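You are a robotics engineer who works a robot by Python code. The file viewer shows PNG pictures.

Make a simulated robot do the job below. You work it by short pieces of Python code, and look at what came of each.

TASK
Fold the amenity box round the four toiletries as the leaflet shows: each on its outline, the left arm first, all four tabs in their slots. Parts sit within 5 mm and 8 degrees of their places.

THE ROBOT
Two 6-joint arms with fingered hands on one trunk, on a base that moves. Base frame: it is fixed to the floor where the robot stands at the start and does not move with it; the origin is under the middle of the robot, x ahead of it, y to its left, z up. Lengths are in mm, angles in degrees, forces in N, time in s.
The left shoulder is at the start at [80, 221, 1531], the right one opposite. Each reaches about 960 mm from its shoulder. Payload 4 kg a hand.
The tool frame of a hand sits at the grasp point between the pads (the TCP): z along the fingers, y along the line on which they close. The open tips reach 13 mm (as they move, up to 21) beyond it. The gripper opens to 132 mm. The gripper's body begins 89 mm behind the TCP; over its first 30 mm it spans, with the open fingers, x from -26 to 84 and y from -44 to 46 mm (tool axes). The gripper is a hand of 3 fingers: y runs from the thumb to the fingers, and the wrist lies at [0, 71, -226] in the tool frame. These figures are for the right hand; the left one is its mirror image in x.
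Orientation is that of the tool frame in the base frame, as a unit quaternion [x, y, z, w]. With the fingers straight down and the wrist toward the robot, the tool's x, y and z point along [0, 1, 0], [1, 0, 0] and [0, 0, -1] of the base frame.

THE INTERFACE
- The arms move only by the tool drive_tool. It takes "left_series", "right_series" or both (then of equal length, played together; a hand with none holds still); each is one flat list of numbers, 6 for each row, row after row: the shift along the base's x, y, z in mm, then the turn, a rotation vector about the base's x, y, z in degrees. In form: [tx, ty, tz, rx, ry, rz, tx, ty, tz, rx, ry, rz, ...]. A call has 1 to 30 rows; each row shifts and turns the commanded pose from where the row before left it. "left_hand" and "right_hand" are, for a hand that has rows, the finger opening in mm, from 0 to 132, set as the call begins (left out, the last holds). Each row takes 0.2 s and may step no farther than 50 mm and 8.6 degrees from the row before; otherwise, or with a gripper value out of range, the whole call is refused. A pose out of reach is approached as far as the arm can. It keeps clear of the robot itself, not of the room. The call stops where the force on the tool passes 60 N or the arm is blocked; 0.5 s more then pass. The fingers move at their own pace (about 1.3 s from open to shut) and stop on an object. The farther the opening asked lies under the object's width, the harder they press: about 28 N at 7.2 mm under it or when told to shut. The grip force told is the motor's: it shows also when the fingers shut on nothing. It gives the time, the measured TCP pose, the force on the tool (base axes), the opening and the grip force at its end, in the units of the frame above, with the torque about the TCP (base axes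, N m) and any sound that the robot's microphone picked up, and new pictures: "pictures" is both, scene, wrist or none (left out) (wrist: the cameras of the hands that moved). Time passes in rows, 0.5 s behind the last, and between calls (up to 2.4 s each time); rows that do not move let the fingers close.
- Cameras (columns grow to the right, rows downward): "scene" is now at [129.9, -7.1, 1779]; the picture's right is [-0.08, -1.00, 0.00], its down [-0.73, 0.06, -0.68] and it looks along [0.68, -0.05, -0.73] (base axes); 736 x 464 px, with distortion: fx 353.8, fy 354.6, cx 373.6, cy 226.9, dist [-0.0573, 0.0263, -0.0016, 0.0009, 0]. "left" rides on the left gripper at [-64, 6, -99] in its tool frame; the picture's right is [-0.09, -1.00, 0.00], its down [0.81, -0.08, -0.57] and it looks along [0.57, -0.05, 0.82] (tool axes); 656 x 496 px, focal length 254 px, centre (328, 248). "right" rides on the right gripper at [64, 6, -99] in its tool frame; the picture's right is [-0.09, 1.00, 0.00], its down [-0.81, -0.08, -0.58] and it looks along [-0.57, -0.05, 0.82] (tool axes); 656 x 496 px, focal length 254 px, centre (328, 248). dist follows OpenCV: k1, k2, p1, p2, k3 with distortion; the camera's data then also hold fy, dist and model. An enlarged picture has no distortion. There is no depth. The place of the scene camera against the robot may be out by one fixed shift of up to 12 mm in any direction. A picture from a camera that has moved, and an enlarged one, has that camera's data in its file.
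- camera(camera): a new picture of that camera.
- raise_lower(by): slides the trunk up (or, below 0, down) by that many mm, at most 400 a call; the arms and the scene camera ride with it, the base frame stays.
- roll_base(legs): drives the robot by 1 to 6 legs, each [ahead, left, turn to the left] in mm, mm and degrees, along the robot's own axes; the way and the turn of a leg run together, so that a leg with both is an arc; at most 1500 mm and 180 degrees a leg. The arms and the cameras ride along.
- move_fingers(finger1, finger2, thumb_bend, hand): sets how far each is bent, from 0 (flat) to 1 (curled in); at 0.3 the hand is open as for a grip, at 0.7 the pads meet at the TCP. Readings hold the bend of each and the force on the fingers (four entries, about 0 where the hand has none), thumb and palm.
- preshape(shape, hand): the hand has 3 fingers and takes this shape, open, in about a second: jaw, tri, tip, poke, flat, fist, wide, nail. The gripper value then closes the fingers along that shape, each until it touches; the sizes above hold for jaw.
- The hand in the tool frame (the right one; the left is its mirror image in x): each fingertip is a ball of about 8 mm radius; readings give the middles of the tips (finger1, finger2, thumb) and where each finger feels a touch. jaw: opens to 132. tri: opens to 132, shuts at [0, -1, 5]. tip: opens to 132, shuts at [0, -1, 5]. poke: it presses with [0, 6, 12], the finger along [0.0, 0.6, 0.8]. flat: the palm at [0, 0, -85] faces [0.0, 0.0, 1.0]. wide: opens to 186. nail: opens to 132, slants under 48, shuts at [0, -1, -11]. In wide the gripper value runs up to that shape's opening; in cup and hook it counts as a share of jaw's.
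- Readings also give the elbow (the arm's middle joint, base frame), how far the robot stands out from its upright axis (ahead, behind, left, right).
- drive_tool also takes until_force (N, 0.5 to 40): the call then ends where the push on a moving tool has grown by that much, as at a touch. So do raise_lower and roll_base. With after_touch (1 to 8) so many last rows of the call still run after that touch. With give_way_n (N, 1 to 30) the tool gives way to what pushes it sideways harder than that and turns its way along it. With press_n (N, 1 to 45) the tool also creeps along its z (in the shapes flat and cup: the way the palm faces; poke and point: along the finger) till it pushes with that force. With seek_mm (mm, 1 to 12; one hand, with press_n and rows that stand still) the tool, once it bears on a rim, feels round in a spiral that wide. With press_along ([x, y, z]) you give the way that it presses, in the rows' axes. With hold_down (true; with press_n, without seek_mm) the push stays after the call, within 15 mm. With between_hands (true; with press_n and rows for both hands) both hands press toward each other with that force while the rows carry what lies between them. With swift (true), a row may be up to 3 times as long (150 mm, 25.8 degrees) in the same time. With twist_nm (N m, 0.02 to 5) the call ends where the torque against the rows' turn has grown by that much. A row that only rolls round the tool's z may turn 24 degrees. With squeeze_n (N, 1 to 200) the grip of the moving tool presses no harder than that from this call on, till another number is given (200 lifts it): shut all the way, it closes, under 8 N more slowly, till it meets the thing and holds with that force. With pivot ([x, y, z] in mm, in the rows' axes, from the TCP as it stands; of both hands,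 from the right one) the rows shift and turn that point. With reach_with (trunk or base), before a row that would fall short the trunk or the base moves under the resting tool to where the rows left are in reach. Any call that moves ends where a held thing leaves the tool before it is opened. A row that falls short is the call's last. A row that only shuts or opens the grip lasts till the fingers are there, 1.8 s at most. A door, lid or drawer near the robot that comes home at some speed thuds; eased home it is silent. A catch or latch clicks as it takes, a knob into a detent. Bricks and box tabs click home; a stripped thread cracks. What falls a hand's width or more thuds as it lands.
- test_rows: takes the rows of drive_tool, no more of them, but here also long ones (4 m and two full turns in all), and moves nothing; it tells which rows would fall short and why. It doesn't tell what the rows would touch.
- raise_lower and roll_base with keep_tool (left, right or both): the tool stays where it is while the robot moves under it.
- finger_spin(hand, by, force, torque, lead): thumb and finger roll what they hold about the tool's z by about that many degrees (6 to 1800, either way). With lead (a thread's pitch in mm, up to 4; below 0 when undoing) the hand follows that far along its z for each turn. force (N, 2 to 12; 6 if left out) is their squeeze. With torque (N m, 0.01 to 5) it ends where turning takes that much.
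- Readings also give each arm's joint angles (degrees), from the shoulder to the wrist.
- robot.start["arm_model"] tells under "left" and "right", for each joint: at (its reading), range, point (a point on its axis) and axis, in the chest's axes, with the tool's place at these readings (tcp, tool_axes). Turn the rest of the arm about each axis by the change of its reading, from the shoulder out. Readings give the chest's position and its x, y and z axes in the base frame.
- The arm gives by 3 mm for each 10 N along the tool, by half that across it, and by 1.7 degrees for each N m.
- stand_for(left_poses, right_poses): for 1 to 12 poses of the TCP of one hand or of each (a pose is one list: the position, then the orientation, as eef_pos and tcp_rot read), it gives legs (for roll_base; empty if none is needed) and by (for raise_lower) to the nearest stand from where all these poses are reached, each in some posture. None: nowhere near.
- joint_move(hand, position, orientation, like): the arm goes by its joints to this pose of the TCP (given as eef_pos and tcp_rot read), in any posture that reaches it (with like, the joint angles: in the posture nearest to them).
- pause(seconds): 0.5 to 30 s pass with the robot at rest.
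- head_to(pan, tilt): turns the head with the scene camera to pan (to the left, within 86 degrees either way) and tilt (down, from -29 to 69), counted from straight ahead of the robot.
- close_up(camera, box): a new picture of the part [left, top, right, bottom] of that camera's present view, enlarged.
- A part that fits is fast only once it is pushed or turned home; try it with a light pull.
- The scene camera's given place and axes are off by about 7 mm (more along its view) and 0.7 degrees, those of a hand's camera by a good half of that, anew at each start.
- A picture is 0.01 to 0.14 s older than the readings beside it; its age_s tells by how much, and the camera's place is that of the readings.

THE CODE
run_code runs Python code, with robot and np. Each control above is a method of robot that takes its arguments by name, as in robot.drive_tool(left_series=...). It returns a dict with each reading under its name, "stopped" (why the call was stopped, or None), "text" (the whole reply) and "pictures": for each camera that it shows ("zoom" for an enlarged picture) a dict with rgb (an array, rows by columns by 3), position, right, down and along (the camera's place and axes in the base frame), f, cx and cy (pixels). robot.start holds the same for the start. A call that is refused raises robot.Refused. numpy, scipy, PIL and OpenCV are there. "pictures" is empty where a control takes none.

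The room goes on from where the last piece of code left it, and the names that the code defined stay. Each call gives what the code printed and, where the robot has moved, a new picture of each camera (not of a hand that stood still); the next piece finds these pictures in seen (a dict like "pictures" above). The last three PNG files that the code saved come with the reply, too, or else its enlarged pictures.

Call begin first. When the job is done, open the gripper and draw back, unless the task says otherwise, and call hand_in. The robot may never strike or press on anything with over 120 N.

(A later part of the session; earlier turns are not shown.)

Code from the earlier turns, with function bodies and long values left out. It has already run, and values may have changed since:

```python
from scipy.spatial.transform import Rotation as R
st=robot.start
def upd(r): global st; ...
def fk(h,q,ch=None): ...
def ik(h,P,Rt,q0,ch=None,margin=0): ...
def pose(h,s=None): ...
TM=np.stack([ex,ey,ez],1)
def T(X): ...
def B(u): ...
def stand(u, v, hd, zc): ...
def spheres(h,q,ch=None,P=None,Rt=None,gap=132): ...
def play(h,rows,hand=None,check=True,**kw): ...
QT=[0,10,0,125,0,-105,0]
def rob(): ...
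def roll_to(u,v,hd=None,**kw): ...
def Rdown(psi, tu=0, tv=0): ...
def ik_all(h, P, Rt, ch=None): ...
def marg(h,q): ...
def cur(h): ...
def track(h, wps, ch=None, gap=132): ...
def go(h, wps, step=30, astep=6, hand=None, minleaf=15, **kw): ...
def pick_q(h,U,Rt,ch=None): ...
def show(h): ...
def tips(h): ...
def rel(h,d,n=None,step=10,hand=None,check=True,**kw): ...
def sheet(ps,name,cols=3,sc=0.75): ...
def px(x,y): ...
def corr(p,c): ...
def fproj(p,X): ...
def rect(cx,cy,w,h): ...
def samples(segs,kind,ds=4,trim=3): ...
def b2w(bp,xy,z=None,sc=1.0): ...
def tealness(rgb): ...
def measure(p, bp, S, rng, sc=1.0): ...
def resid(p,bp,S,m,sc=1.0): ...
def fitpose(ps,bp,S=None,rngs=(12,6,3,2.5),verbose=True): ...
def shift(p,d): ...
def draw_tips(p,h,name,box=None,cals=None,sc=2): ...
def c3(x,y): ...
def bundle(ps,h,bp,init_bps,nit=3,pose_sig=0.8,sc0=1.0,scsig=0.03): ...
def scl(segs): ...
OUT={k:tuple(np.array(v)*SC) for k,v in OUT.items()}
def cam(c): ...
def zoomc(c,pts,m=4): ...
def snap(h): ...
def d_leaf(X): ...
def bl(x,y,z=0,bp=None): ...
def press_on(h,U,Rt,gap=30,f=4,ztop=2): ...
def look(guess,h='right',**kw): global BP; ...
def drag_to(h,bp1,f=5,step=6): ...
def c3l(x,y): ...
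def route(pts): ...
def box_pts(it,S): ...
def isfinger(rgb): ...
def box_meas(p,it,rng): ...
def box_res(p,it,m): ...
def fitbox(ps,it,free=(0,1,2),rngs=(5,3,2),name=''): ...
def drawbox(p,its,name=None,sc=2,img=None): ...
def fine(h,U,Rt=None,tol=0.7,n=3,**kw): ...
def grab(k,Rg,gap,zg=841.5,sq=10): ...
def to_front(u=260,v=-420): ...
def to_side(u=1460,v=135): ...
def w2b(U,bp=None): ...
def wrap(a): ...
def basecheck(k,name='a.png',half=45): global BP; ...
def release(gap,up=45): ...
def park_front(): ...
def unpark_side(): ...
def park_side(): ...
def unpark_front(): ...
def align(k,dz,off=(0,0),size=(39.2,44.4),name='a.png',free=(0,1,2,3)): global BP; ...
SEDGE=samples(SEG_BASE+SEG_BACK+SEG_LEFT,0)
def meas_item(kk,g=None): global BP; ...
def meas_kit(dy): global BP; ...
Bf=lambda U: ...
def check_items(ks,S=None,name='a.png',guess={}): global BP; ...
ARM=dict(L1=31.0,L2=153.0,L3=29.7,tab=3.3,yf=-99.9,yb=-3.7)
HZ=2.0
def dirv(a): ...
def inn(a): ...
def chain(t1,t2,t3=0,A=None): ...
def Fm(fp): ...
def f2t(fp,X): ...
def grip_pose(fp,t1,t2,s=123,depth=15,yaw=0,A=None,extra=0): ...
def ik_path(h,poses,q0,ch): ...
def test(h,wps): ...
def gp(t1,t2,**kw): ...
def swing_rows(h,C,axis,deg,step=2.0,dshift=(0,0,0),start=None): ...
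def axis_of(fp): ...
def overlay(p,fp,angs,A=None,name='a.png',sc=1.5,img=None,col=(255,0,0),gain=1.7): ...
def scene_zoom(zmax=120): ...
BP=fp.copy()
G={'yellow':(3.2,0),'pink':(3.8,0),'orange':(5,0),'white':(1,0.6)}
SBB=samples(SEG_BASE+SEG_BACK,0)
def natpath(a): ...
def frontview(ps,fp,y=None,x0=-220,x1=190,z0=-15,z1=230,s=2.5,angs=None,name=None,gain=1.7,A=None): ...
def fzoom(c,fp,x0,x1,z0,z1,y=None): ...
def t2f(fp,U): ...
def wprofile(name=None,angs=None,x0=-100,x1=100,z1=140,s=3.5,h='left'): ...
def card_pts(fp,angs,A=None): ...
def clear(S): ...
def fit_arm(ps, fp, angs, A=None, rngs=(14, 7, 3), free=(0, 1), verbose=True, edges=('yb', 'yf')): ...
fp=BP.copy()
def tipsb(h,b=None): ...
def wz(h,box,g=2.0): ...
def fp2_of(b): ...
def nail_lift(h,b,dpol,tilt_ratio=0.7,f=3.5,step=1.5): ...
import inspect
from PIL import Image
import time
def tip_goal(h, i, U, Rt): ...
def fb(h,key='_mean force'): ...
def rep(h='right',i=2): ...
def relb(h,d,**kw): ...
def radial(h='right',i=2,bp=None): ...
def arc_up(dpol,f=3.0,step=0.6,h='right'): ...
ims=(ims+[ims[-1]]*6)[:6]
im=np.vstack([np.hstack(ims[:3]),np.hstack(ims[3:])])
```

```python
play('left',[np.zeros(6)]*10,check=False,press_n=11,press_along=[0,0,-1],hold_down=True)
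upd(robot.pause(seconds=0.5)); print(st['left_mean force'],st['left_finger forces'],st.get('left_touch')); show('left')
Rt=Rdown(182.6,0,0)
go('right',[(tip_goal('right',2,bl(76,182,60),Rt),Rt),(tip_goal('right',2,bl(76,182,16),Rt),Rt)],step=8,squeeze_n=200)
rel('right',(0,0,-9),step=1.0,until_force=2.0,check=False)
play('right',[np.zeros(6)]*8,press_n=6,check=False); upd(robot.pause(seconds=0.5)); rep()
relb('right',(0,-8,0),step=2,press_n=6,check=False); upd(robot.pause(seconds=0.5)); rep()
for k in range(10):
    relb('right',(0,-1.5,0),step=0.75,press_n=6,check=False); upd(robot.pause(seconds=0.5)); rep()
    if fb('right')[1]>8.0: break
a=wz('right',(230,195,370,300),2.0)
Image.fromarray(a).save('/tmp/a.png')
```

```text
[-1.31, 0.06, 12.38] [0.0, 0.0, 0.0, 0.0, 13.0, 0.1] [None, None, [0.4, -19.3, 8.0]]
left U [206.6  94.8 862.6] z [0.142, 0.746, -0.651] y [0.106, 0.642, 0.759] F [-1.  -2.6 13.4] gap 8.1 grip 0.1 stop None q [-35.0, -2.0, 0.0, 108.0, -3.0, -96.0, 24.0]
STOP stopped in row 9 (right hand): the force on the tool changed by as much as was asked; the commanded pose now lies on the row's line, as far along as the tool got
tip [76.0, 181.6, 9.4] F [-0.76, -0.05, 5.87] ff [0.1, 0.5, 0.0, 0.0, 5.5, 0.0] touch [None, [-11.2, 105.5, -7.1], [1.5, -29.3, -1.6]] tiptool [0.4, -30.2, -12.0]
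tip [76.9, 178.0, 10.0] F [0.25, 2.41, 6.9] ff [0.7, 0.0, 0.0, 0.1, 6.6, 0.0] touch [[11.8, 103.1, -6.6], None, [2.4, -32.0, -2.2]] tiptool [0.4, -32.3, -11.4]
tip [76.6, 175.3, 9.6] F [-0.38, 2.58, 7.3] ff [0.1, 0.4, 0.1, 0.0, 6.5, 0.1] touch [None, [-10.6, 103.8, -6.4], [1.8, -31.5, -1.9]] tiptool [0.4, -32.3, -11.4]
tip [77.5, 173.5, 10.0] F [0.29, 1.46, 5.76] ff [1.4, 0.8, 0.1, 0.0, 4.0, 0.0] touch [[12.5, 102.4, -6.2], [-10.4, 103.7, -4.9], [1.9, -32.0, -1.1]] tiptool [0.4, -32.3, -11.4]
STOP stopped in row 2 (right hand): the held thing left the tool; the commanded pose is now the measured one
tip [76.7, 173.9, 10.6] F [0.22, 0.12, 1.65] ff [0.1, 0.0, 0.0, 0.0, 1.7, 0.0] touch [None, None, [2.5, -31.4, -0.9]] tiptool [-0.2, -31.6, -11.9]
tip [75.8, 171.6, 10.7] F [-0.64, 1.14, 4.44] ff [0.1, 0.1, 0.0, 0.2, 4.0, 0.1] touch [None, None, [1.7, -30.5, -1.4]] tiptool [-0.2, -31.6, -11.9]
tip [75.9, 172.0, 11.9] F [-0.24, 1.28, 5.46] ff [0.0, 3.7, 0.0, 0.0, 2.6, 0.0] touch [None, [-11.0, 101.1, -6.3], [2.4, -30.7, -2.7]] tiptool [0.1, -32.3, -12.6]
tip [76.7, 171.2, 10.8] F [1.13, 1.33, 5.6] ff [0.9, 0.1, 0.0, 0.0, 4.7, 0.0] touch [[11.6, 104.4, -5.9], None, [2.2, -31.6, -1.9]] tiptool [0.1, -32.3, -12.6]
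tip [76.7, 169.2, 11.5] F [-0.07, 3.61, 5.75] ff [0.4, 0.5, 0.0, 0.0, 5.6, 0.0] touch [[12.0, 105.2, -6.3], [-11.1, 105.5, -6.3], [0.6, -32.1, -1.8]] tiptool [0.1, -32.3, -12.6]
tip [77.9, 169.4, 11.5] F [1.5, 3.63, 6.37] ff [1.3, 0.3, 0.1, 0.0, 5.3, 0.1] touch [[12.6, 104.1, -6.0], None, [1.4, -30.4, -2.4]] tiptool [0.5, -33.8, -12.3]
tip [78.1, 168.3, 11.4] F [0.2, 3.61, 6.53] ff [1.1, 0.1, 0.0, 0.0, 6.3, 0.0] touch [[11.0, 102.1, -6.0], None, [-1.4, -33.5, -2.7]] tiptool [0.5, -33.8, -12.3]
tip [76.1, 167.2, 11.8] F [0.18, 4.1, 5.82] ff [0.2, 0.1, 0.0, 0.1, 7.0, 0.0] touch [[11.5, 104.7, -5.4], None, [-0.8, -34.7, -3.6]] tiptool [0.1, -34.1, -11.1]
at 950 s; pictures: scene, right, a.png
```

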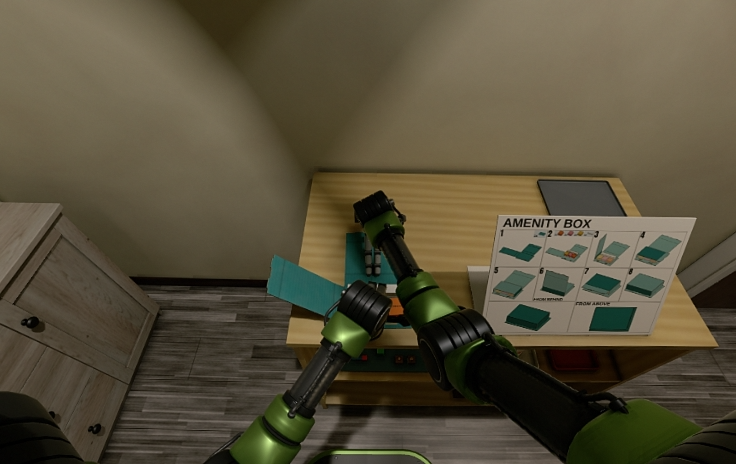

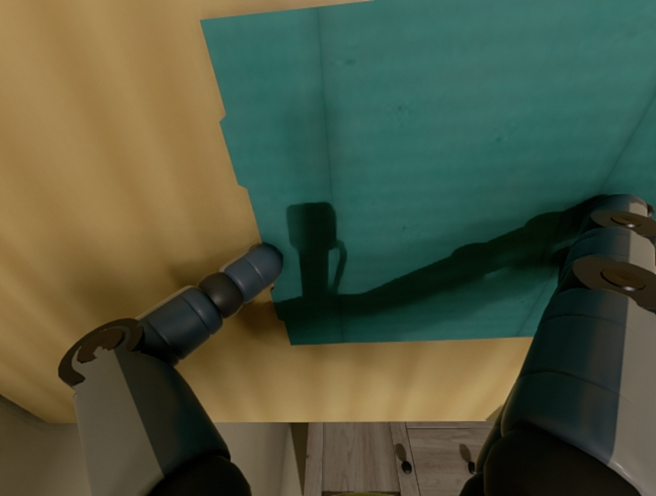

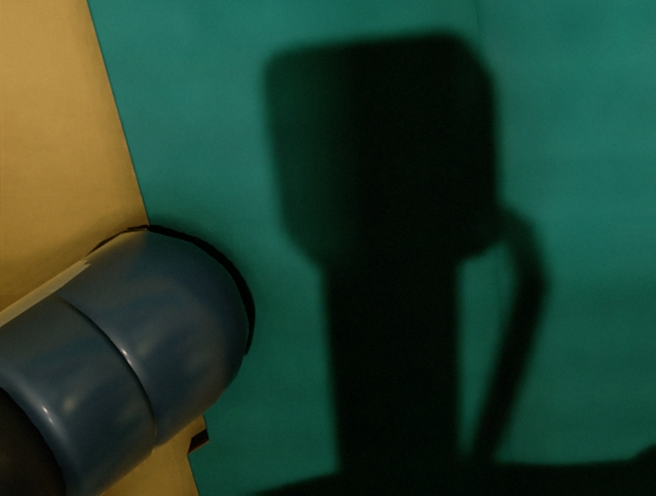

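```python
M=TM@Fm(BP)
piv=(pose('right')[1]@(np.array(st['right_fingertips'][2])+[0,0,10.3])).tolist()
rv=M@np.array([-0.5,0,0])
play('right',[np.r_[0,0,0,rv]]*3,check=False,press_n=6,pivot=piv); upd(robot.pause(seconds=0.5)); rep(); show('right')
ims=[wz('right',(230,195,370,300),2.0)]
for k in range(10):
    relb('right',(0,-1.5,0),step=0.75,press_n=6,check=False); upd(robot.pause(seconds=0.5)); rep()
    if fb('right')[1]>9.0: break
ims.append(wz('right',(230,195,370,300),2.0))
Image.fromarray(np.hstack(ims)).save('/tmp/a.png'); show('left')
```

```text
STOP stopped in row 3 (right hand): the held thing left the tool; the commanded pose is now the measured one
tip [76.1, 166.8, 12.2] F [0.74, 2.0, 0.72] ff [0.1, 0.0, 0.0, 0.0, 3.2, 0.0] touch [None, None, [-2.7, -32.4, -2.2]] tiptool [0.1, -33.4, -11.0]
right U [190.8 282.8 820.8] z [-0.007, 0.017, -1.0] y [0.043, -0.999, -0.017] F [0.7 2.4 0.7] gap 122.1 grip 2.0 stop None q [-22.0, 32.0, 0.0, 57.0, -17.0, -51.0, -154.0]
tip [76.0, 166.7, 12.0] F [0.12, 2.95, 4.03] ff [0.1, 0.0, 0.1, 0.0, 5.8, 0.1] touch [None, None, [-1.5, -33.5, -1.6]] tiptool [0.1, -33.4, -11.0]
tip [77.1, 166.5, 11.7] F [0.21, 4.75, 5.83] ff [0.4, 0.7, 0.1, 0.1, 7.9, 0.1] touch [None, [-10.8, 104.2, -5.7], [-1.8, -34.1, -1.5]] tiptool [0.5, -34.1, -11.3]
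tip [77.3, 166.7, 9.8] F [0.04, 5.93, 6.14] ff [0.3, 0.7, 0.0, 0.0, 8.3, 0.0] touch [[11.6, 103.6, -5.7], [-10.9, 103.4, -5.4], [-2.0, -34.7, -1.9]] tiptool [-0.3, -35.0, -11.4]
tip [76.1, 164.9, 10.7] F [0.29, 7.09, 5.69] ff [0.2, 0.8, 0.1, 0.0, 9.2, 0.1] touch [None, [-11.3, 103.5, -6.3], [-1.5, -35.5, -2.2]] tiptool [0.5, -35.7, -10.7]
tip [77.3, 165.7, 11.2] F [2.12, 8.44, 6.53] ff [0.3, 0.8, 0.1, 0.0, 10.3, 0.0] touch [[12.1, 104.4, -4.5], [-11.0, 103.8, -6.0], [-2.1, -37.0, -2.0]] tiptool [0.9, -37.1, -11.2]
tip [77.9, 164.7, 12.2] F [-0.0, 7.87, 5.55] ff [0.3, 0.7, 0.0, 0.1, 10.6, 0.0] touch [None, [-10.2, 103.4, -6.0], [-2.0, -37.6, -1.4]] tiptool [0.9, -37.1, -11.2]
tip [77.1, 163.0, 10.7] F [0.19, 9.23, 6.13] ff [0.5, 0.2, 0.0, 0.0, 12.3, 0.0] touch [[12.3, 104.5, -5.6], None, [-1.8, -39.5, -1.0]] tiptool [0.6, -37.5, -10.1]
left U [207.9  94.  862.4] z [0.142, 0.745, -0.652] y [0.105, 0.644, 0.758] F [-0.7 -2.5 12.2] gap 7.9 grip 0.1 stop None q [-35.0, -2.0, 0.0, 108.0, -3.0, -97.0, 24.0]
at 961 s; pictures: scene, right, a.png
```

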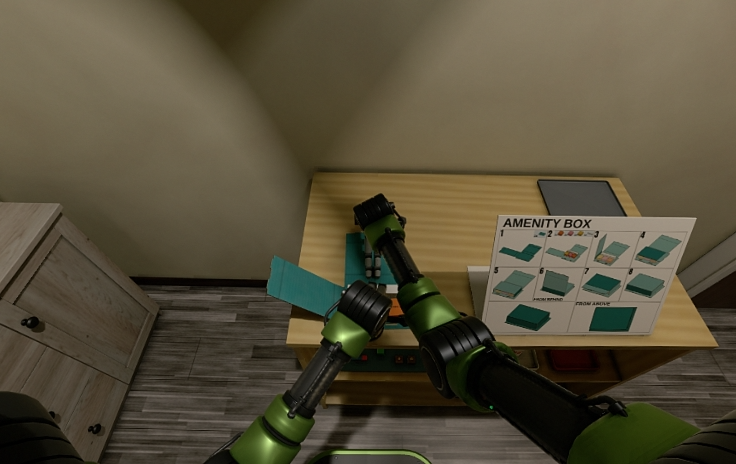

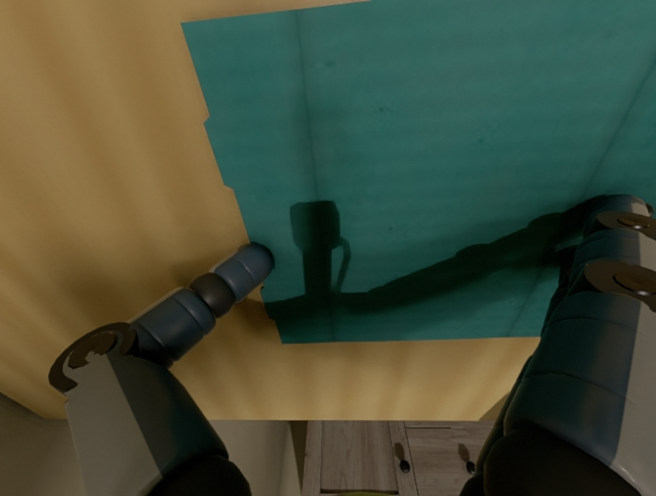

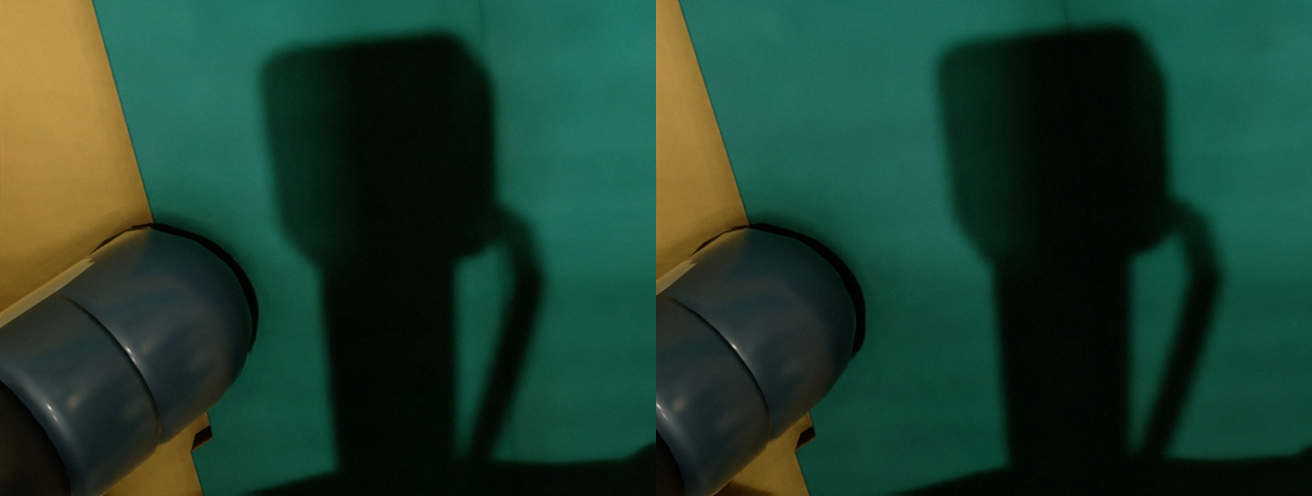

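```python
relb('right',(0,4,1.5),step=1.0,check=False); upd(robot.pause(seconds=0.5)); rep()
ims=[wz('right',(230,195,370,300),2.0)]
for k in range(3):
    arc_up(1.6,f=3.5,step=0.4)
ims.append(wz('right',(230,195,370,300),2.0))
if st['right_finger forces'][4]>1.0:
    for k in range(4):
        arc_up(3,f=3.5,step=0.4)
        if st['right_finger forces'][4]<1.0: break
ims.append(wz('right',(230,195,370,300),2.0))
Image.fromarray(np.hstack(ims)).resize((1476,372)).save('/tmp/a.png'); show('left')
```

```text
STOP stopped in row 5 (right hand): the held thing left the tool; the commanded pose is now the measured one
tip [75.2, 163.9, 11.0] F [0.69, 4.54, 0.9] ff [0.2, 0.1, 0.1, 0.0, 6.8, 0.1] touch [None, None, [-3.1, -36.2, -1.2]] tiptool [-0.9, -35.4, -10.6]
r,pol [164.5   1.9] tip [75.5, 164.4, 15.8] F [0.4, 4.97, -0.52] ff [0.1, 0.1, 0.1, 0.0, 6.8, 0.1] touch [None, None, [-3.8, -36.1, -1.6]] tiptool [-0.9, -35.4, -10.6]
r,pol [164.8   2.9] tip [75.7, 164.6, 18.7] F [0.81, 3.68, -0.35] ff [0.0, 0.1, 0.0, 0.0, 5.1, 0.1] touch [None, None, [-4.1, -36.2, 0.0]] tiptool [0.3, -35.4, -11.0]
r,pol [166.2   5. ] tip [77.0, 165.6, 24.7] F [-0.84, 3.46, -0.42] ff [0.0, 0.0, 0.0, 0.0, 4.6, 0.0] touch [None, None, [-3.2, -35.1, -1.1]] tiptool [0.3, -35.4, -11.0]
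r,pol [163.9   8. ] tip [76.4, 162.3, 33.2] F [-0.71, 2.93, -0.17] ff [0.0, 0.0, 0.0, 0.1, 3.7, 0.1] touch [None, None, [-4.9, -35.6, -1.0]] tiptool [-0.1, -33.5, -11.3]
r,pol [164.2  11.4] tip [76.1, 161.0, 42.6] F [0.82, 3.14, -0.06] ff [0.0, 0.1, 0.1, 0.1, 3.6, 0.0] touch [None, None, [-3.8, -35.3, -1.0]] tiptool [-0.1, -33.5, -11.3]
r,pol [165.   14.2] tip [75.4, 160.0, 50.6] F [-0.41, 3.99, 0.1] ff [0.0, 0.1, 0.1, 0.1, 3.7, 0.0] touch [None, None, [-3.4, -34.4, -1.4]] tiptool [-0.4, -34.5, -11.2]
r,pol [164.4  17.2] tip [76.4, 157.1, 58.9] F [-0.67, 3.81, 0.06] ff [0.0, 0.0, 0.0, 0.0, 3.9, 0.0] touch [None, None, [-3.8, -34.5, -1.0]] tiptool [-0.4, -34.5, -11.2]
left U [207.9  94.2 862.2] z [0.143, 0.744, -0.653] y [0.106, 0.644, 0.758] F [-0.9 -3.  11. ] gap 7.7 grip 0.0 stop None q [-35.0, -2.0, 0.0, 108.0, -3.0, -97.0, 24.0]
at 978 s; pictures: scene, right, a.png
```

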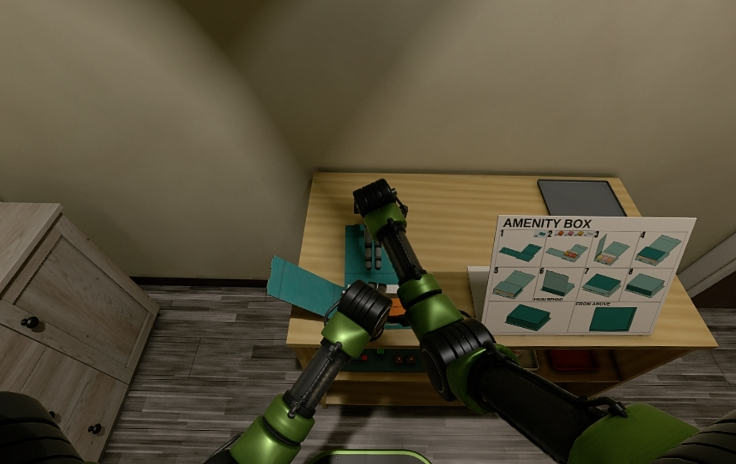

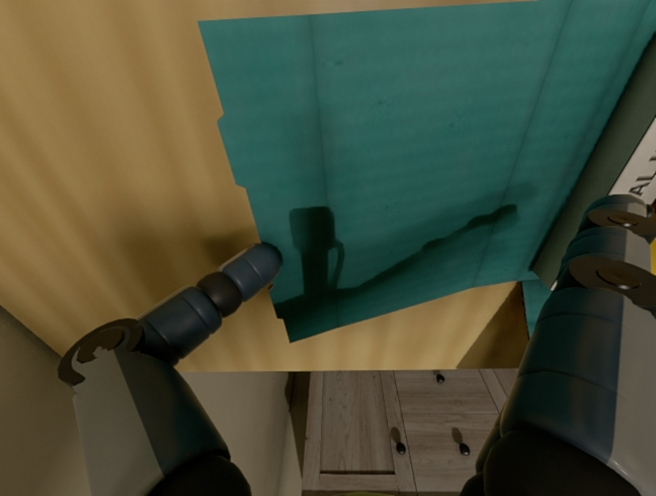

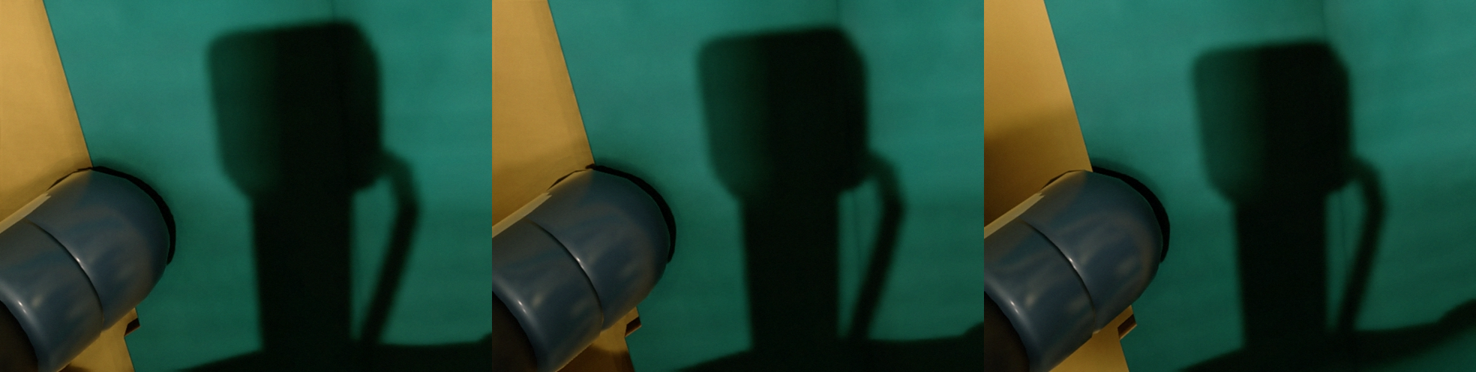

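```python
for k in range(3):
    arc_up(-5.2,f=3.0,step=0.6)
r,p0=radial(); print(r,p0)
relb('right',(0,0,-max(0,r*np.radians(p0)-1.5)),step=1,check=False)
relb('right',(0,10,3),step=2,check=False)
rel('right',(0,0,60),step=10)
upd(robot.preshape(shape='jaw',hand='right')); upd(robot.pause(seconds=1.0))
print(st['right_fingertips'],st['right_shape']); print(tipsb('right'))
show('right')
```

```text
r,pol [164.7  11.8] tip [76.2, 161.3, 43.9] F [-0.46, 3.47, 0.24] ff [0.0, 0.0, 0.1, 0.0, 3.6, 0.0] touch [None, None, [-4.4, -34.3, -1.0]] tiptool [0.3, -34.4, -10.8]
r,pol [166.3   6.5] tip [77.6, 165.2, 29.1] F [-0.28, 2.89, 0.22] ff [0.1, 0.1, 0.0, 0.1, 3.1, 0.0] touch [None, None, [-4.7, -34.2, -1.5]] tiptool [0.3, -34.4, -10.8]
r,pol [165.1   1.6] tip [77.0, 165.0, 14.8] F [0.32, 2.45, -0.01] ff [0.2, 0.1, 0.1, 0.0, 2.7, 0.1] touch [None, None, [-4.9, -34.7, -1.2]] tiptool [0.3, -34.4, -10.8]
165.08166594533807 1.5601337013879395
[[11.7, 74.2, 5.3], [-11.9, 73.7, 5.2], [-0.3, -74.9, 4.1]] jaw
[[ 87.7  67.1  54.6]
 [ 64.1  67.6  54.9]
 [ 75.9 216.1  59.7]]
right U [190.7 290.3 882.1] z [-0.008, 0.025, -1.0] y [0.044, -0.999, -0.025] F [-0.4  0.6  0.1] gap 132.1 grip 0.1 stop None q [-22.0, 33.0, 0.0, 66.0, -15.0, -60.0, -157.0]
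at 992 s; pictures: scene, right
```

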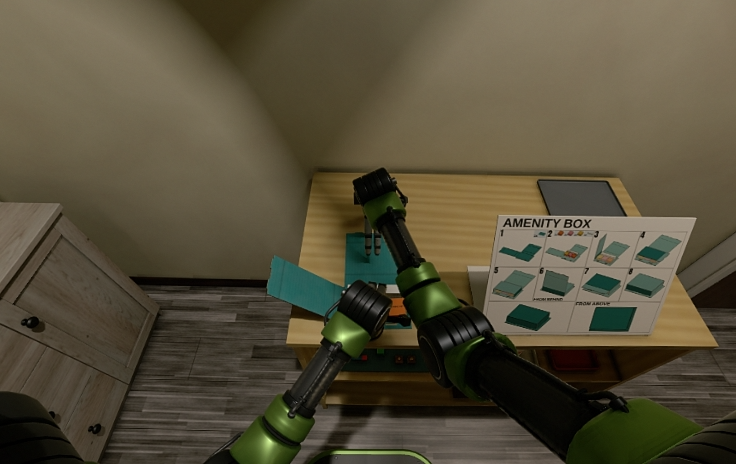

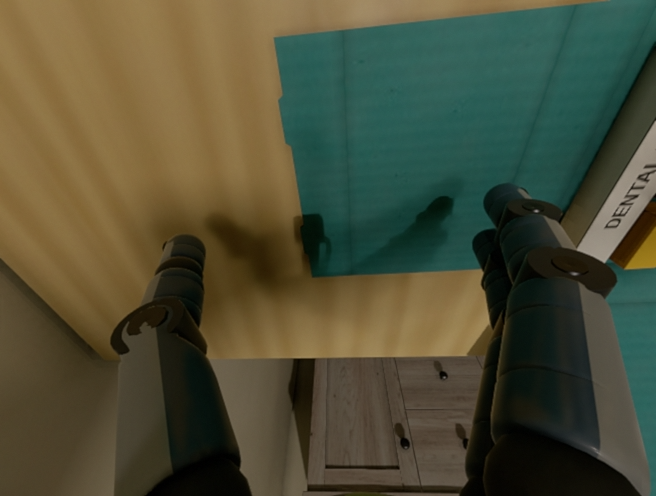

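```python
rel('left',(0,0,4),step=1,check=False); rel('left',(0,0,40),step=10)
U,Rt=cur('left'); print(U)
go('left',[(U+np.array([-10,-120,20]),Rt)],step=20)
rel('right',(0,0,50),step=20)
upd(robot.pause(seconds=0.5))
print(G if 'G' in globals() else None)
print(type(SBB),len(SBB), type(SEDGE), len(SEDGE))
z=zoomc('scene',b2w(BP,[(-20,-125,0),(175,-125,0),(175,40,25),(-20,40,25)]))
Image.fromarray(np.clip(z['rgb']*1.5,0,255).astype(np.uint8)).save('/tmp/a.png')
```

```text
[209.4  93.4 902.5]
{'yellow': (3.2, 0), 'pink': (3.8, 0), 'orange': (5, 0), 'white': (1, 0.6)}
<class 'numpy.ndarray'> 166 <class 'numpy.ndarray'> 270
at 998 s; pictures: scene, right, left, a.png
```

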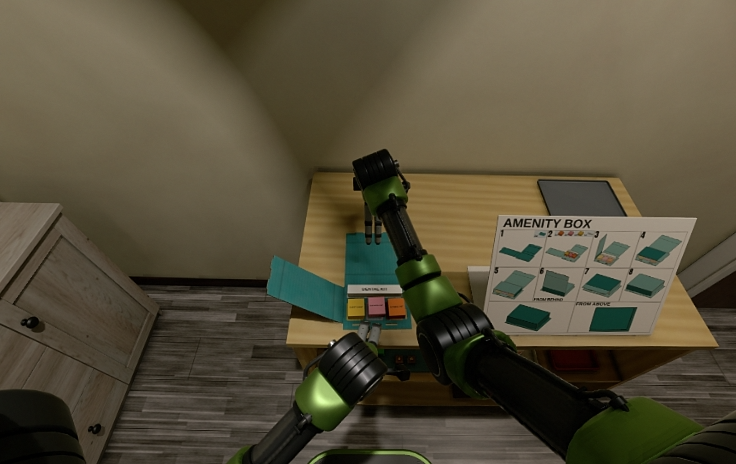

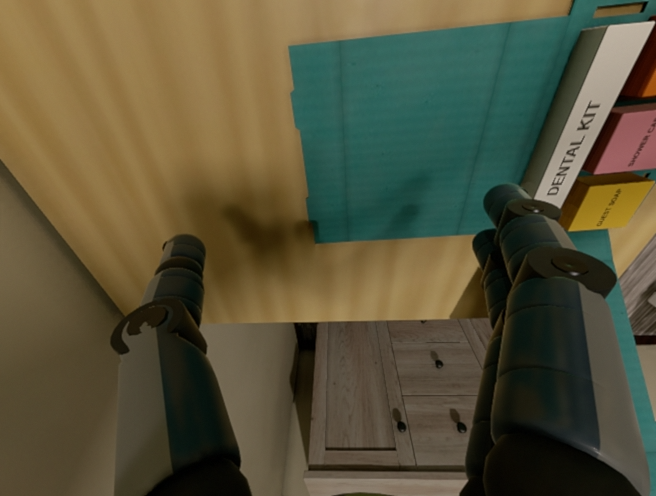

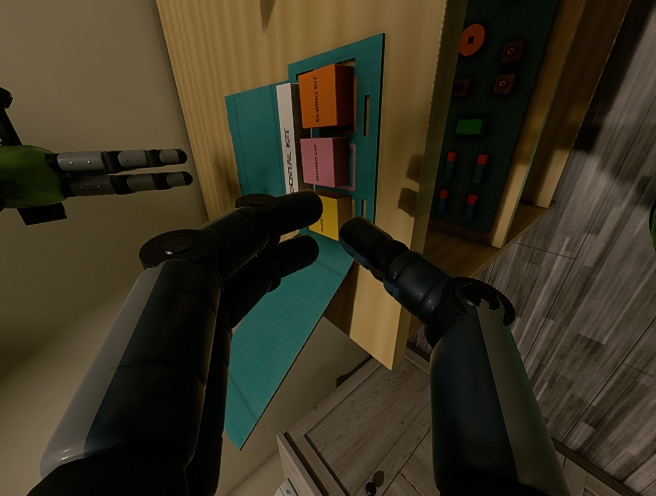

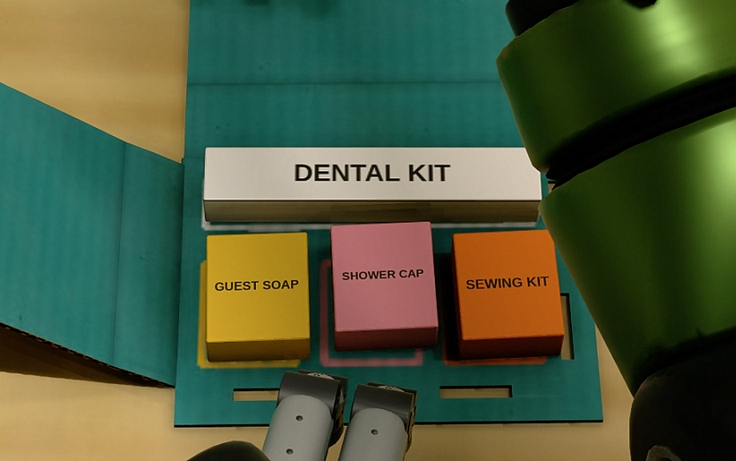

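```python
np.set_printoptions(precision=2,suppress=True,linewidth=160)
print('rob',rob())
ch=stand(223,-522,0,1350); print('stand',ch)
print('chain',chain(42,5,0)); print(dirv(47),inn(47),HZ)
U,Rt=gp(90,0); print(U,TM.T@Rt)
q=pick_q('left',U,Rt,ch); print('pick',q)
print('ik',ik('left',B(U),Rt,q,ch))
S=spheres('left',q,ch); print(type(S),len(S)); print(np.array([np.r_[s[0],s[1]] for s in S]) if not isinstance(S,np.ndarray) else S)
print(clear(S))
print([k for k in st.keys() if not k.startswith(('left','right'))])
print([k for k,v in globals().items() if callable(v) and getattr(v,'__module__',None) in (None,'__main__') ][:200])
print('QT',QT)
```

```text
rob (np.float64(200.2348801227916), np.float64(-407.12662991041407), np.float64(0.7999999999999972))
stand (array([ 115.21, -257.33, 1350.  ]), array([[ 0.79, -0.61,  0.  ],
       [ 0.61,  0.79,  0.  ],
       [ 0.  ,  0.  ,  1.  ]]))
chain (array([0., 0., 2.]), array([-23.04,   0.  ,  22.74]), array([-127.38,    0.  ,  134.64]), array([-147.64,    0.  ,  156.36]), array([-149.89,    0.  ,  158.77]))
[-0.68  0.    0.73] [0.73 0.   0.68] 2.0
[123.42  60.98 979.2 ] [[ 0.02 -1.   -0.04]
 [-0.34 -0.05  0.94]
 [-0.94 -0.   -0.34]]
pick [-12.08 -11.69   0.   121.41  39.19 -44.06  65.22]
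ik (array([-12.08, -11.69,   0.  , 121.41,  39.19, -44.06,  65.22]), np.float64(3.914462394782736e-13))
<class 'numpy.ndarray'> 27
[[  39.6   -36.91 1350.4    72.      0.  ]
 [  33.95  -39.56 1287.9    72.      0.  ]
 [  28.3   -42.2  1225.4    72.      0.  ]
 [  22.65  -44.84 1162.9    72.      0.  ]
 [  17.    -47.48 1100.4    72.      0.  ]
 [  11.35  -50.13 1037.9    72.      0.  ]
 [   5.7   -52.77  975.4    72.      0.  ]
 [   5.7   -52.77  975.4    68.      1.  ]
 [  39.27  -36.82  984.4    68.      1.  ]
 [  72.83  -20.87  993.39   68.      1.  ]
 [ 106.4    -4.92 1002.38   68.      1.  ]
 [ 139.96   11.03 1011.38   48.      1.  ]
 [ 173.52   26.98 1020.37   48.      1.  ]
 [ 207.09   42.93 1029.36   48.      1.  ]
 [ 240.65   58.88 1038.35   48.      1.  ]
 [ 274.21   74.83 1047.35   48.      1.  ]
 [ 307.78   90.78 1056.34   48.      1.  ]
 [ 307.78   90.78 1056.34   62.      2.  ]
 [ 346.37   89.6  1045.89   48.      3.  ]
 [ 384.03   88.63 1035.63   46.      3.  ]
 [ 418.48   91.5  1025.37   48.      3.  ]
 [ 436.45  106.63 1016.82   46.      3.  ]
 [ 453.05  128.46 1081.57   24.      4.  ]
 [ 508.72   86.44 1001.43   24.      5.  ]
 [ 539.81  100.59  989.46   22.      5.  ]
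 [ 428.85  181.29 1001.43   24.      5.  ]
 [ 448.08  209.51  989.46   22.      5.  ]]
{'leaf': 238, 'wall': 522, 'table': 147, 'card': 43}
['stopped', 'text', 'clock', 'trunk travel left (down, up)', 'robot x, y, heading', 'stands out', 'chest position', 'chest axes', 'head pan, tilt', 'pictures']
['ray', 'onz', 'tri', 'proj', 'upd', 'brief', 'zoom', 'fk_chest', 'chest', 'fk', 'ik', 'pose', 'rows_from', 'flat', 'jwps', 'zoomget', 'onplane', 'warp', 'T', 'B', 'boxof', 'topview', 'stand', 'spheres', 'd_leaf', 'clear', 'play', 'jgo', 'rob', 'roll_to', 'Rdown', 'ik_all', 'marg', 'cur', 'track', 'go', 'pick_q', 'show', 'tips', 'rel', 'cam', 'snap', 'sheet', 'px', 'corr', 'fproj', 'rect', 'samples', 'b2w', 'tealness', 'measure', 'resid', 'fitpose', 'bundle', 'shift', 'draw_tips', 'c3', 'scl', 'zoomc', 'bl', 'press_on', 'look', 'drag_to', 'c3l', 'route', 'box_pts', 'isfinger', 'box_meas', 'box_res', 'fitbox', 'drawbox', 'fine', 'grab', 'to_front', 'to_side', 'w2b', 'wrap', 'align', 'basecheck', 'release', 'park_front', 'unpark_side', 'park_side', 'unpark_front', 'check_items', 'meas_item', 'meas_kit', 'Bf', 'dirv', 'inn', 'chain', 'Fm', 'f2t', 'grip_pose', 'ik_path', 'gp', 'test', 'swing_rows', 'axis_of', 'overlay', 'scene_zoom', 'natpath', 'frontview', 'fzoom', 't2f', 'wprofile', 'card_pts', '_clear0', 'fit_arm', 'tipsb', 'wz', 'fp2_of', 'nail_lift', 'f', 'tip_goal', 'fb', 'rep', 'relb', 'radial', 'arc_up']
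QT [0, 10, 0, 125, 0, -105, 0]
at 998 s; pictures: none, as the robot has not moved
```

```python
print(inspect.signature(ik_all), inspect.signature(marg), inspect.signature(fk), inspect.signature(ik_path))
def flap_pose(fp,t1,t2,t3,sf=15.5,depth=6,A=None,extra=0,yaw=0,pitch=0):
    A=A or ARM
    c=chain(t1,t2,t3,A); a=t1+t2+t3
    d=dirv(a); n=inn(a)
    P=c[2]+sf*d-1.0*n+np.array([0,A['yf']+depth,0])
    y=-inn(a+extra); z=np.array([0,1.0,0])
    Rf=np.stack([np.cross(y,z),y,z],1)
    Rf=Rf@R.from_euler('y',yaw,degrees=True).as_matrix()@R.from_euler('x',pitch,degrees=True).as_matrix()
    return f2t(fp,P), TM@Fm(fp)@Rf
def lerp_path(keys,dstep=10):
    out=[np.array(keys[0],float)]
    for a,b in zip(keys[:-1],keys[1:]):
        a=np.array(a,float);b=np.array(b,float); n=max(1,int(np.ceil(np.abs(b-a).sum()/dstep)))
        out+=[a+(b-a)*(i+1)/n for i in range(n)]
    return out
KEY1=[(42,5,0),(50,30,25),(50,45,112),(60,92,100)]
ch=stand(223,-522,0,1350)
t0=time.time()
U,Rt=flap_pose(fp,*KEY1[0]); print(U); print(TM.T@Rt)
sols=ik_all('left',B(U),Rt,ch); print(sols, time.time()-t0)
U,Rt=flap_pose(fp,*KEY1[-1]); print(U); print(TM.T@Rt)
sols=ik_all('left',B(U),Rt,ch); print(sols)
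```

```text
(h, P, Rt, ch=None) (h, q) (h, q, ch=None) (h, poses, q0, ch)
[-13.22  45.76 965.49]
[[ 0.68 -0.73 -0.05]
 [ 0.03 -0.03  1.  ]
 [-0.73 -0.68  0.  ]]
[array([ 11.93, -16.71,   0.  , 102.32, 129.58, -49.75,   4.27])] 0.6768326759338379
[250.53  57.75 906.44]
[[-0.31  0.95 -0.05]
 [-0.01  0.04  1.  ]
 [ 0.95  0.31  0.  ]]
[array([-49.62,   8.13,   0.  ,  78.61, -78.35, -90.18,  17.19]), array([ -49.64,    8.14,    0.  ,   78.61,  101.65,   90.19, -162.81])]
at 998 s; pictures: none, as the robot has not moved
```

```python
RANGE=np.array(robot.start['arm_model']['left']['range'])
def jmarg(q):
    m=np.minimum(q-RANGE[:,0],RANGE[:,1]-q); m[2]=999; return m.min()
def trace(h,poses,q0,ch):
    qs=[];q=np.array(q0,float)
    for U,Rt in poses:
        q,e=ik(h,B(U),Rt,q,ch)
        if e>0.5: return qs,False
        qs.append(q.copy())
    return qs,True
def sdist(S1,S2):
    D=np.linalg.norm(S1[:,None,:3]-S2[None,:,:3],axis=2)-S1[:,None,3]-S2[None,:,3]
    i,j=np.unravel_index(D.argmin(),D.shape); return D[i,j],int(S1[i,4]),int(S2[j,4])
def trunkd(S,ch):
    # elbow/forearm distance from the trunk's upright axis
    X=(S[S[:,4]>=1][:,:3]-ch[0])@ch[1]
    return np.hypot(X[:,0],X[:,1]).min()
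poses=[flap_pose(fp,*k) for k in lerp_path(KEY1,12)]
UH=bl(72,84,14); RH=Rdown(-137)
for (u,v,hd,zc) in [(223,-522,0,1350),(223,-560,0,1350),(280,-540,0,1350),(330,-520,0,1350),(330,-520,15,1350),(280,-540,0,1300),(280,-540,0,1400),(380,-480,25,1350),(200,-560,-10,1350)]:
    ch=stand(u,v,hd,zc)
    qr=pick_q('right',UH,RH,ch)
    if qr is None: print((u,v,hd,zc),'right none'); continue
    SR=spheres('right',qr,ch)
    for q0 in ik_all('left',B(poses[0][0]),poses[0][1],ch):
        qs,ok=trace('left',poses,q0,ch)
        if not qs: continue
        Ss=[spheres('left',q,ch,gap=10) for q in qs]
        dd=[sdist(S,SR) for S in Ss]
        print((u,v,hd,zc),ok,len(qs),'/',len(poses),'marg %.0f'%min(jmarg(q) for q in qs),'maxstep %.0f'%np.abs(np.diff(qs,axis=0)).max(),'minj6 %.0f'%min(abs(q[5]) for q in qs),'arm-arm',np.round(min(dd)),'trunk %.0f'%min(trunkd(S,ch) for S in Ss),'R marg %.0f'%jmarg(qr),{k:v for k,v in clear(SR).items() if k=='leaf'}, 'table',min(clear(S)['table'] for S in Ss))
```

```text
(223, -522, 0, 1350) True 21 / 21 marg 22 maxstep 18 minj6 39 arm-arm [49.  2.  1.] trunk 201 R marg 17 {'leaf': 146} table 18
(223, -560, 0, 1350) right none
(280, -540, 0, 1350) right none
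(330, -520, 0, 1350) right none
(330, -520, 15, 1350) True 21 / 21 marg 28 maxstep 13 minj6 55 arm-arm [36.  2.  0.] trunk 201 R marg 14 {'leaf': 129} table 18
(330, -520, 15, 1350) False 10 / 21 marg 5 maxstep 13 minj6 55 arm-arm [85.  4.  1.] trunk 231 R marg 14 {'leaf': 129} table 103
(280, -540, 0, 1300) right none
(280, -540, 0, 1400) right none
(380, -480, 25, 1350) True 21 / 21 marg 28 maxstep 11 minj6 61 arm-arm [24.  2.  0.] trunk 193 R marg 5 {'leaf': 108} table 18
(380, -480, 25, 1350) False 8 / 21 marg 1 maxstep 11 minj6 62 arm-arm [127.   5.   2.] trunk 234 R marg 5 {'leaf': 108} table 103
(200, -560, -10, 1350) right none
at 998 s; pictures: none, as the robot has not moved
```

```python
def tcp_for(U,Rt,t):
    return np.array(U)-TM.T@(Rt@np.array(t,float))
for stnd in [(223,-522,0,1350),(200,-407,0.8,1386),(215,-470,0,1370)]:
    ch=stand(*stnd); qr=pick_q('right',UH,RH,ch)
    if qr is None: print(stnd,'none'); continue
    SR=spheres('right',qr,ch); print(stnd,'R',qr,jmarg(qr))
    for tv in (10,20,30):
        for k in ('yellow','orange'):
            Rt=Rdown(2.6,0,tv); U=tcp_for(bl(*OUT[k],25+9),Rt,(0,74,5))
            q=pick_q('left',U,Rt,ch)
            if q is None: print('  ',tv,k,'none'); continue
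            S=spheres('left',q,ch)
            print('  ',tv,k,np.round(q),'marg %.0f'%jmarg(q),np.round(sdist(S,SR)),'trunk %.0f'%trunkd(S,ch),clear(S))
show('left');show('right')
```

```text
(223, -522, 0, 1350) R [-18.14  56.88   0.    19.09  24.18 -41.47 141.91] 17.08641345078248
Traceback (most recent call last):
  File "code123", line 10, in <module>
    Rt=Rdown(2.6,0,tv); U=tcp_for(bl(*OUT[k],25+9),Rt,(0,74,5))
                                  ~~^^^^^^^^^^^^^^
TypeError: bl() takes from 2 to 4 positional arguments but 5 were given
at 998 s; pictures: none, as the robot has not moved
```

```python
print(OUT)
for stnd in [(223,-522,0,1350),(200,-407,0.8,1386),(215,-470,0,1370)]:
    ch=stand(*stnd); qr=pick_q('right',UH,RH,ch)
    if qr is None: print(stnd,'none'); continue
    SR=spheres('right',qr,ch); print(stnd,'R',qr,jmarg(qr))
    for tv in (10,20,30):
        for k in ('yellow','orange'):
            Rt=Rdown(2.6,0,tv); U=tcp_for(bl(OUT[k][0],OUT[k][1],25+9),Rt,(0,74,5))
            q=pick_q('left',U,Rt,ch)
            if q is None: print('  ',tv,k,'none'); continue
            S=spheres('left',q,ch)
            print('  ',tv,k,np.round(q),'marg %.0f'%jmarg(q),np.round(sdist(S,SR)),'trunk %.0f'%trunkd(S,ch),clear(S))
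show('left');show('right')
```

```text
{'white': (np.float64(77.16495484741611), np.float64(-21.581755181599227), np.float64(134.17336476107445), np.float64(21.988958109553934)), 'yellow': (np.float64(29.216810080749898), np.float64(-69.83530214423146), np.float64(37.76807156779865), np.float64(43.570713291153155)), 'pink': (np.float64(77.36855631139346), np.float64(-69.83530214423146), np.float64(37.76807156779865), np.float64(43.570713291153155)), 'orange': (np.float64(125.52030254203702), np.float64(-69.83530214423146), np.float64(37.76807156779865), np.float64(43.570713291153155))}
(223, -522, 0, 1350) R [-18.14  56.88   0.    19.09  24.18 -41.47 141.91] 17.08641345078248
   10 yellow none
   10 orange none
   20 yellow none
   20 orange none
   30 yellow none
   30 orange [ -31.   16.    0.   89.    7. -113.   36.] marg 2 [-27.   2.   1.] trunk 243 {'leaf': 130, 'wall': 496, 'table': 27, 'card': 117}
(200, -407, 0.8, 1386) R [-18.82  25.14   0.    70.34  17.33 -59.25 152.66] 19.340923842043253
   10 yellow none
   10 orange none
   20 yellow none
   20 orange none
   30 yellow [ -32.   -6.    0.  109.    7. -111.   36.] marg 4 [31.  2.  1.] trunk 228 {'leaf': 215, 'wall': 501, 'table': 32, 'card': 43}
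   30 orange [ -44.    3.    0.   99.    9. -109.   47.] marg 6 [-65.   2.   1.] trunk 212 {'leaf': 130, 'wall': 496, 'table': 27, 'card': 117}
(215, -470, 0, 1370) R [-18.96  38.72   0.    50.29  19.14 -53.31 149.47] 22.5320869328375
   10 yellow none
   10 orange none
   20 yellow none
   20 orange none
   30 yellow [ -25.    1.    0.  104.    6. -114.   29.] marg 1 [32.  2.  1.] trunk 233 {'leaf': 215, 'wall': 501, 'table': 32, 'card': 43}
   30 orange [ -36.    9.    0.   95.    8. -111.   40.] marg 4 [-59.   2.   1.] trunk 225 {'leaf': 130, 'wall': 496, 'table': 27, 'card': 117}
left U [194.33 -27.48 922.5 ] z [0.141, 0.744, -0.653] y [0.107, 0.645, 0.757] F [-0.08 -0.44  0.4 ] gap 8.7 grip 0.1 stop None q [-48.0, -16.0, 0.0, 131.0, -5.0, -107.0, 36.0]
right U [191.61 289.47 930.1 ] z [-0.008, 0.023, -1.0] y [0.044, -0.999, -0.023] F [-0.68 -0.23  0.3 ] gap 132.1 grip 0.0 stop None q [-22.0, 34.0, 0.0, 73.0, -14.0, -68.0, -159.0]
at 998 s; pictures: none, as the robot has not moved
```

```python
U,Rt=cur('left')
wl=[(np.array([120,-70,930.]),Rt)]
print(test('left',wl))
wr=[(np.array([260,230,980.]),Rdown(150)),(np.array([310,110,960.]),Rdown(92.6))]
print(track('right',wr))
```

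```text
(1, 'every row is in reach')
(array([ -62.28,    1.63,    0.  ,  106.98,  -24.85, -115.  ,  -45.51]), np.float64(0.0), {'leaf': 180, 'wall': 221, 'table': 55, 'card': 13}, np.float64(176.9))
at 998 s; pictures: scene
```

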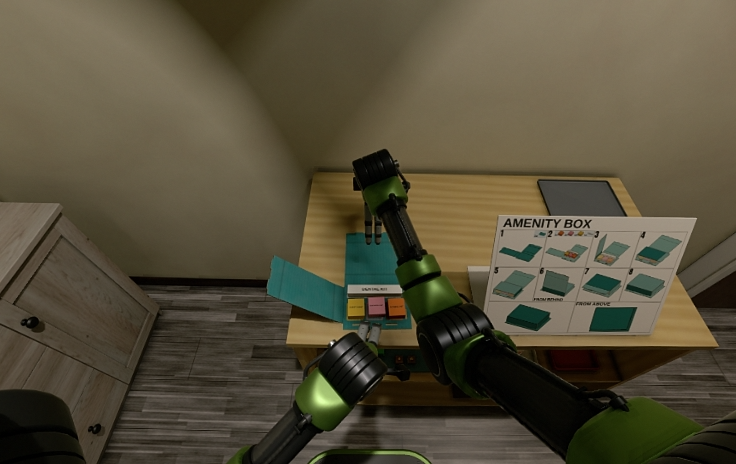

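```python
for stnd in [(200,-407,0.8,1386),(215,-470,0,1370),(223,-522,0,1350),(300,-470,0,1370),(300,-522,0,1350)]:
    ch=stand(*stnd); print(stnd)
    for psi in (182.6,150,120,92.6):
        o=[]
        for k in ('yellow','orange'):
            for dz in (0,60):
                Rt=Rdown(psi); U=tcp_for(bl(OUT[k][0],OUT[k][1],25+9+dz),Rt,(0,74,5))
                q=pick_q('right',U,Rt,ch)
                if q is None: o.append('none'); continue
                S=spheres('right',q,ch); c=clear(S)
                o.append('m%.0f card%d leaf%d tr%.0f'%(jmarg(q),c['card'],c['leaf'],trunkd(S,ch)))
        print('  ',psi,o)
```

```text
(200, -407, 0.8, 1386)
   182.6 ['m24 card48 leaf201 tr244', 'm20 card89 leaf201 tr249', 'm12 card120 leaf105 tr251', 'm10 card157 leaf105 tr257']
   150 ['m30 card49 leaf173 tr244', 'm23 card90 leaf176 tr249', 'm34 card122 leaf77 tr251', 'm26 card158 leaf82 tr257']
   120 ['m12 card49 leaf144 tr243', 'm5 card91 leaf144 tr248', 'm17 card122 leaf48 tr251', 'm10 card158 leaf48 tr257']
   92.6 ['none', 'none', 'm0 card123 leaf28 tr250', 'none']
(215, -470, 0, 1370)
   182.6 ['m22 card48 leaf201 tr278', 'm19 card89 leaf201 tr283', 'm12 card120 leaf105 tr283', 'm10 card157 leaf105 tr290']
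   150 ['m34 card49 leaf173 tr277', 'm27 card90 leaf176 tr283', 'm36 card122 leaf77 tr283', 'm28 card158 leaf82 tr290']
   120 ['m16 card49 leaf144 tr277', 'm9 card91 leaf144 tr282', 'm19 card122 leaf48 tr283', 'm12 card158 leaf48 tr290']
   92.6 ['none', 'none', 'm2 card123 leaf28 tr282', 'none']
(223, -522, 0, 1350)
   182.6 ['m22 card48 leaf201 tr314', 'm19 card89 leaf201 tr318', 'm11 card120 leaf105 tr318', 'm9 card157 leaf105 tr325']
   150 ['m38 card49 leaf173 tr313', 'm30 card90 leaf176 tr318', 'm38 card122 leaf77 tr317', 'm31 card158 leaf82 tr325']
   120 ['m19 card49 leaf144 tr313', 'm12 card91 leaf144 tr317', 'm21 card122 leaf48 tr317', 'm14 card158 leaf48 tr324']
   92.6 ['m2 card49 leaf125 tr311', 'none', 'm4 card123 leaf28 tr316', 'none']
(300, -470, 0, 1370)
   182.6 ['m32 card48 leaf201 tr283', 'm28 card89 leaf201 tr285', 'm21 card120 leaf105 tr280', 'm18 card157 leaf105 tr286']
   150 ['m35 card49 leaf173 tr283', 'm27 card90 leaf176 tr285', 'm35 card122 leaf77 tr280', 'm27 card158 leaf82 tr286']
   120 ['m16 card49 leaf144 tr282', 'm9 card91 leaf144 tr284', 'm17 card122 leaf48 tr279', 'm10 card158 leaf48 tr285']
   92.6 ['none', 'none', 'none', 'none']
(300, -522, 0, 1350)
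   182.6 ['m31 card48 leaf201 tr323', 'm27 card89 leaf201 tr322', 'm19 card120 leaf105 tr316', 'm17 card157 leaf105 tr321']
   150 ['m40 card49 leaf173 tr322', 'm32 card90 leaf176 tr322', 'm38 card122 leaf77 tr316', 'm30 card158 leaf82 tr321']
   120 ['m21 card49 leaf144 tr321', 'm13 card91 leaf144 tr321', 'm20 card122 leaf48 tr315', 'm13 card158 leaf48 tr320']
   92.6 ['m4 card49 leaf125 tr319', 'none', 'm2 card123 leaf28 tr314', 'none']
at 998 s; pictures: none, as the robot has not moved
```

```python
go('left',wl,step=25)
upd(robot.pause(seconds=0.6))
G={'yellow':(3.2,0),'pink':(5.5,6.5),'orange':(5,0),'white':(1,0.6)}
res=check_items(['yellow','pink','orange','white'],S=SBB,guess=G)
print(res); print(BP)
```

```text
blank [123.28, 139.01, 2.49] n 69 med 0.12
yellow [158.6, 71.6, 3.5, 845.0, 39.2, 44.4] n 55 med 0.20
   -> [3.1  0.98] 1.0 deg
pink [207.6, 77.5, 4.2, 845.0, 39.2, 44.4] n 55 med 0.32
   -> [4.21 4.68] 1.7 deg
orange [256.2, 75.3, 4.5, 845.0, 39.2, 44.4] n 53 med 0.22
   -> [4.52 0.42] 2.0 deg
white [202.1, 122.0, 1.5, 845.0, 135.3, 23.6] n 50 med 0.15
   -> [0.83 1.14] -1.0 deg
({'position': array([ 278.52, -110.36, 1634.46]), 'right': array([ 0.63, -0.78,  0.01]), 'down': array([-0.61, -0.5 , -0.62]), 'along': array([ 0.48,  0.38, -0.79]), 'f': 2275.8, 'cx': 365.7, 'cy': -225.5, 'age_s': 0.022, 'rgb': array([[[119,  99,  56],
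        [120,  98,  57],
        [121,  99,  57],
        ...,
        [ 48,  62,  13],
        [ 48,  63,  14],
        [ 47,  62,  13]],

       [[119,  98,  55],
        [119,  97,  55],
        [121, 100,  57],
        ...,
        [ 47,  62,  14],
        [ 46,  61,  12],
        [ 48,  63,  14]],

       [[120,  97,  55],
        [119,  97,  55],
        [120,  98,  55],
        ...,
        [ 46,  62,  13],
        [ 46,  62,  12],
        [ 47,  62,  13]],

       ...,

       [[131, 108,  67],
        [132, 108,  68],
        [130, 107,  66],
        ...,
        [  4,   4,   3],
        [  2,   3,   2],
        [  2,   2,   2]],

       [[131, 107,  66],
        [131, 107,  66],
        [131, 107,  66],
        ...,
        [  4,   4,   3],
        [  2,   2,   1],
        [  4,   3,   3]],

       [[132, 107,  66],
        [131, 106,  65],
        [132, 108,  68],
        ...,
        [  3,   3,   1],
        [  4,   3,   2],
        [  3,   2,   2]]], shape=(461, 736, 3), dtype=uint8), '_t': array([[-0.09, -0.1 , -0.1 , ...,  0.12,  0.13,  0.13],
       [-0.09, -0.1 , -0.09, ...,  0.13,  0.13,  0.13],
       [-0.1 , -0.1 , -0.1 , ...,  0.14,  0.14,  0.13],
       ...,
       [-0.09, -0.1 , -0.09, ...,  0.01,  0.04,  0.01],
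       [-0.1 , -0.1 , -0.1 , ...,  0.  , -0.01, -0.05],
       [-0.1 , -0.1 , -0.1 , ..., -0.01, -0.05, -0.07]], shape=(461, 736), dtype=float32), '_r': array([[119.15, 119.88, 120.66, ...,  47.68,  47.6 ,  47.25],
       [119.17, 119.45, 120.52, ...,  47.01,  46.67,  47.44],
       [119.72, 119.39, 119.81, ...,  46.56,  46.26,  46.83],
       ...,
       [131.45, 131.64, 130.93, ...,   3.49,   2.37,   2.28],
       [131.17, 131.15, 131.28, ...,   3.5 ,   2.78,   3.3 ],
       [131.69, 131.28, 131.74, ...,   3.36,   3.5 ,   3.25]], shape=(461, 736), dtype=float32), '_g': array([[ 98.66,  98.22,  98.92, ...,  62.16,  62.47,  62.25],
       [ 97.87,  97.7 ,  98.99, ...,  62.17,  61.79,  62.47],
       [ 97.31,  97.37,  98.03, ...,  62.39,  61.98,  62.11],
       ...,
       [107.99, 107.89, 107.59, ...,   3.63,   2.92,   2.42],
       [107.14, 107.06, 107.36, ...,   3.5 ,   2.64,   2.61],
       [106.87, 106.59, 107.47, ...,   3.22,   2.78,   2.28]], shape=(461, 736), dtype=float32)}, [array([158.57,  71.62,   3.52, 845.  ,  39.2 ,  44.4 ]), array([207.62,  77.46,   4.16, 845.  ,  39.2 ,  44.4 ]), array([256.22,  75.32,   4.53, 845.  ,  39.2 ,  44.4 ]), array([202.09, 121.98,   1.5 , 845.  , 135.3 ,  23.6 ])])
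[123.28 139.01   2.49]
at 1000 s; pictures: scene, left, a.png
```

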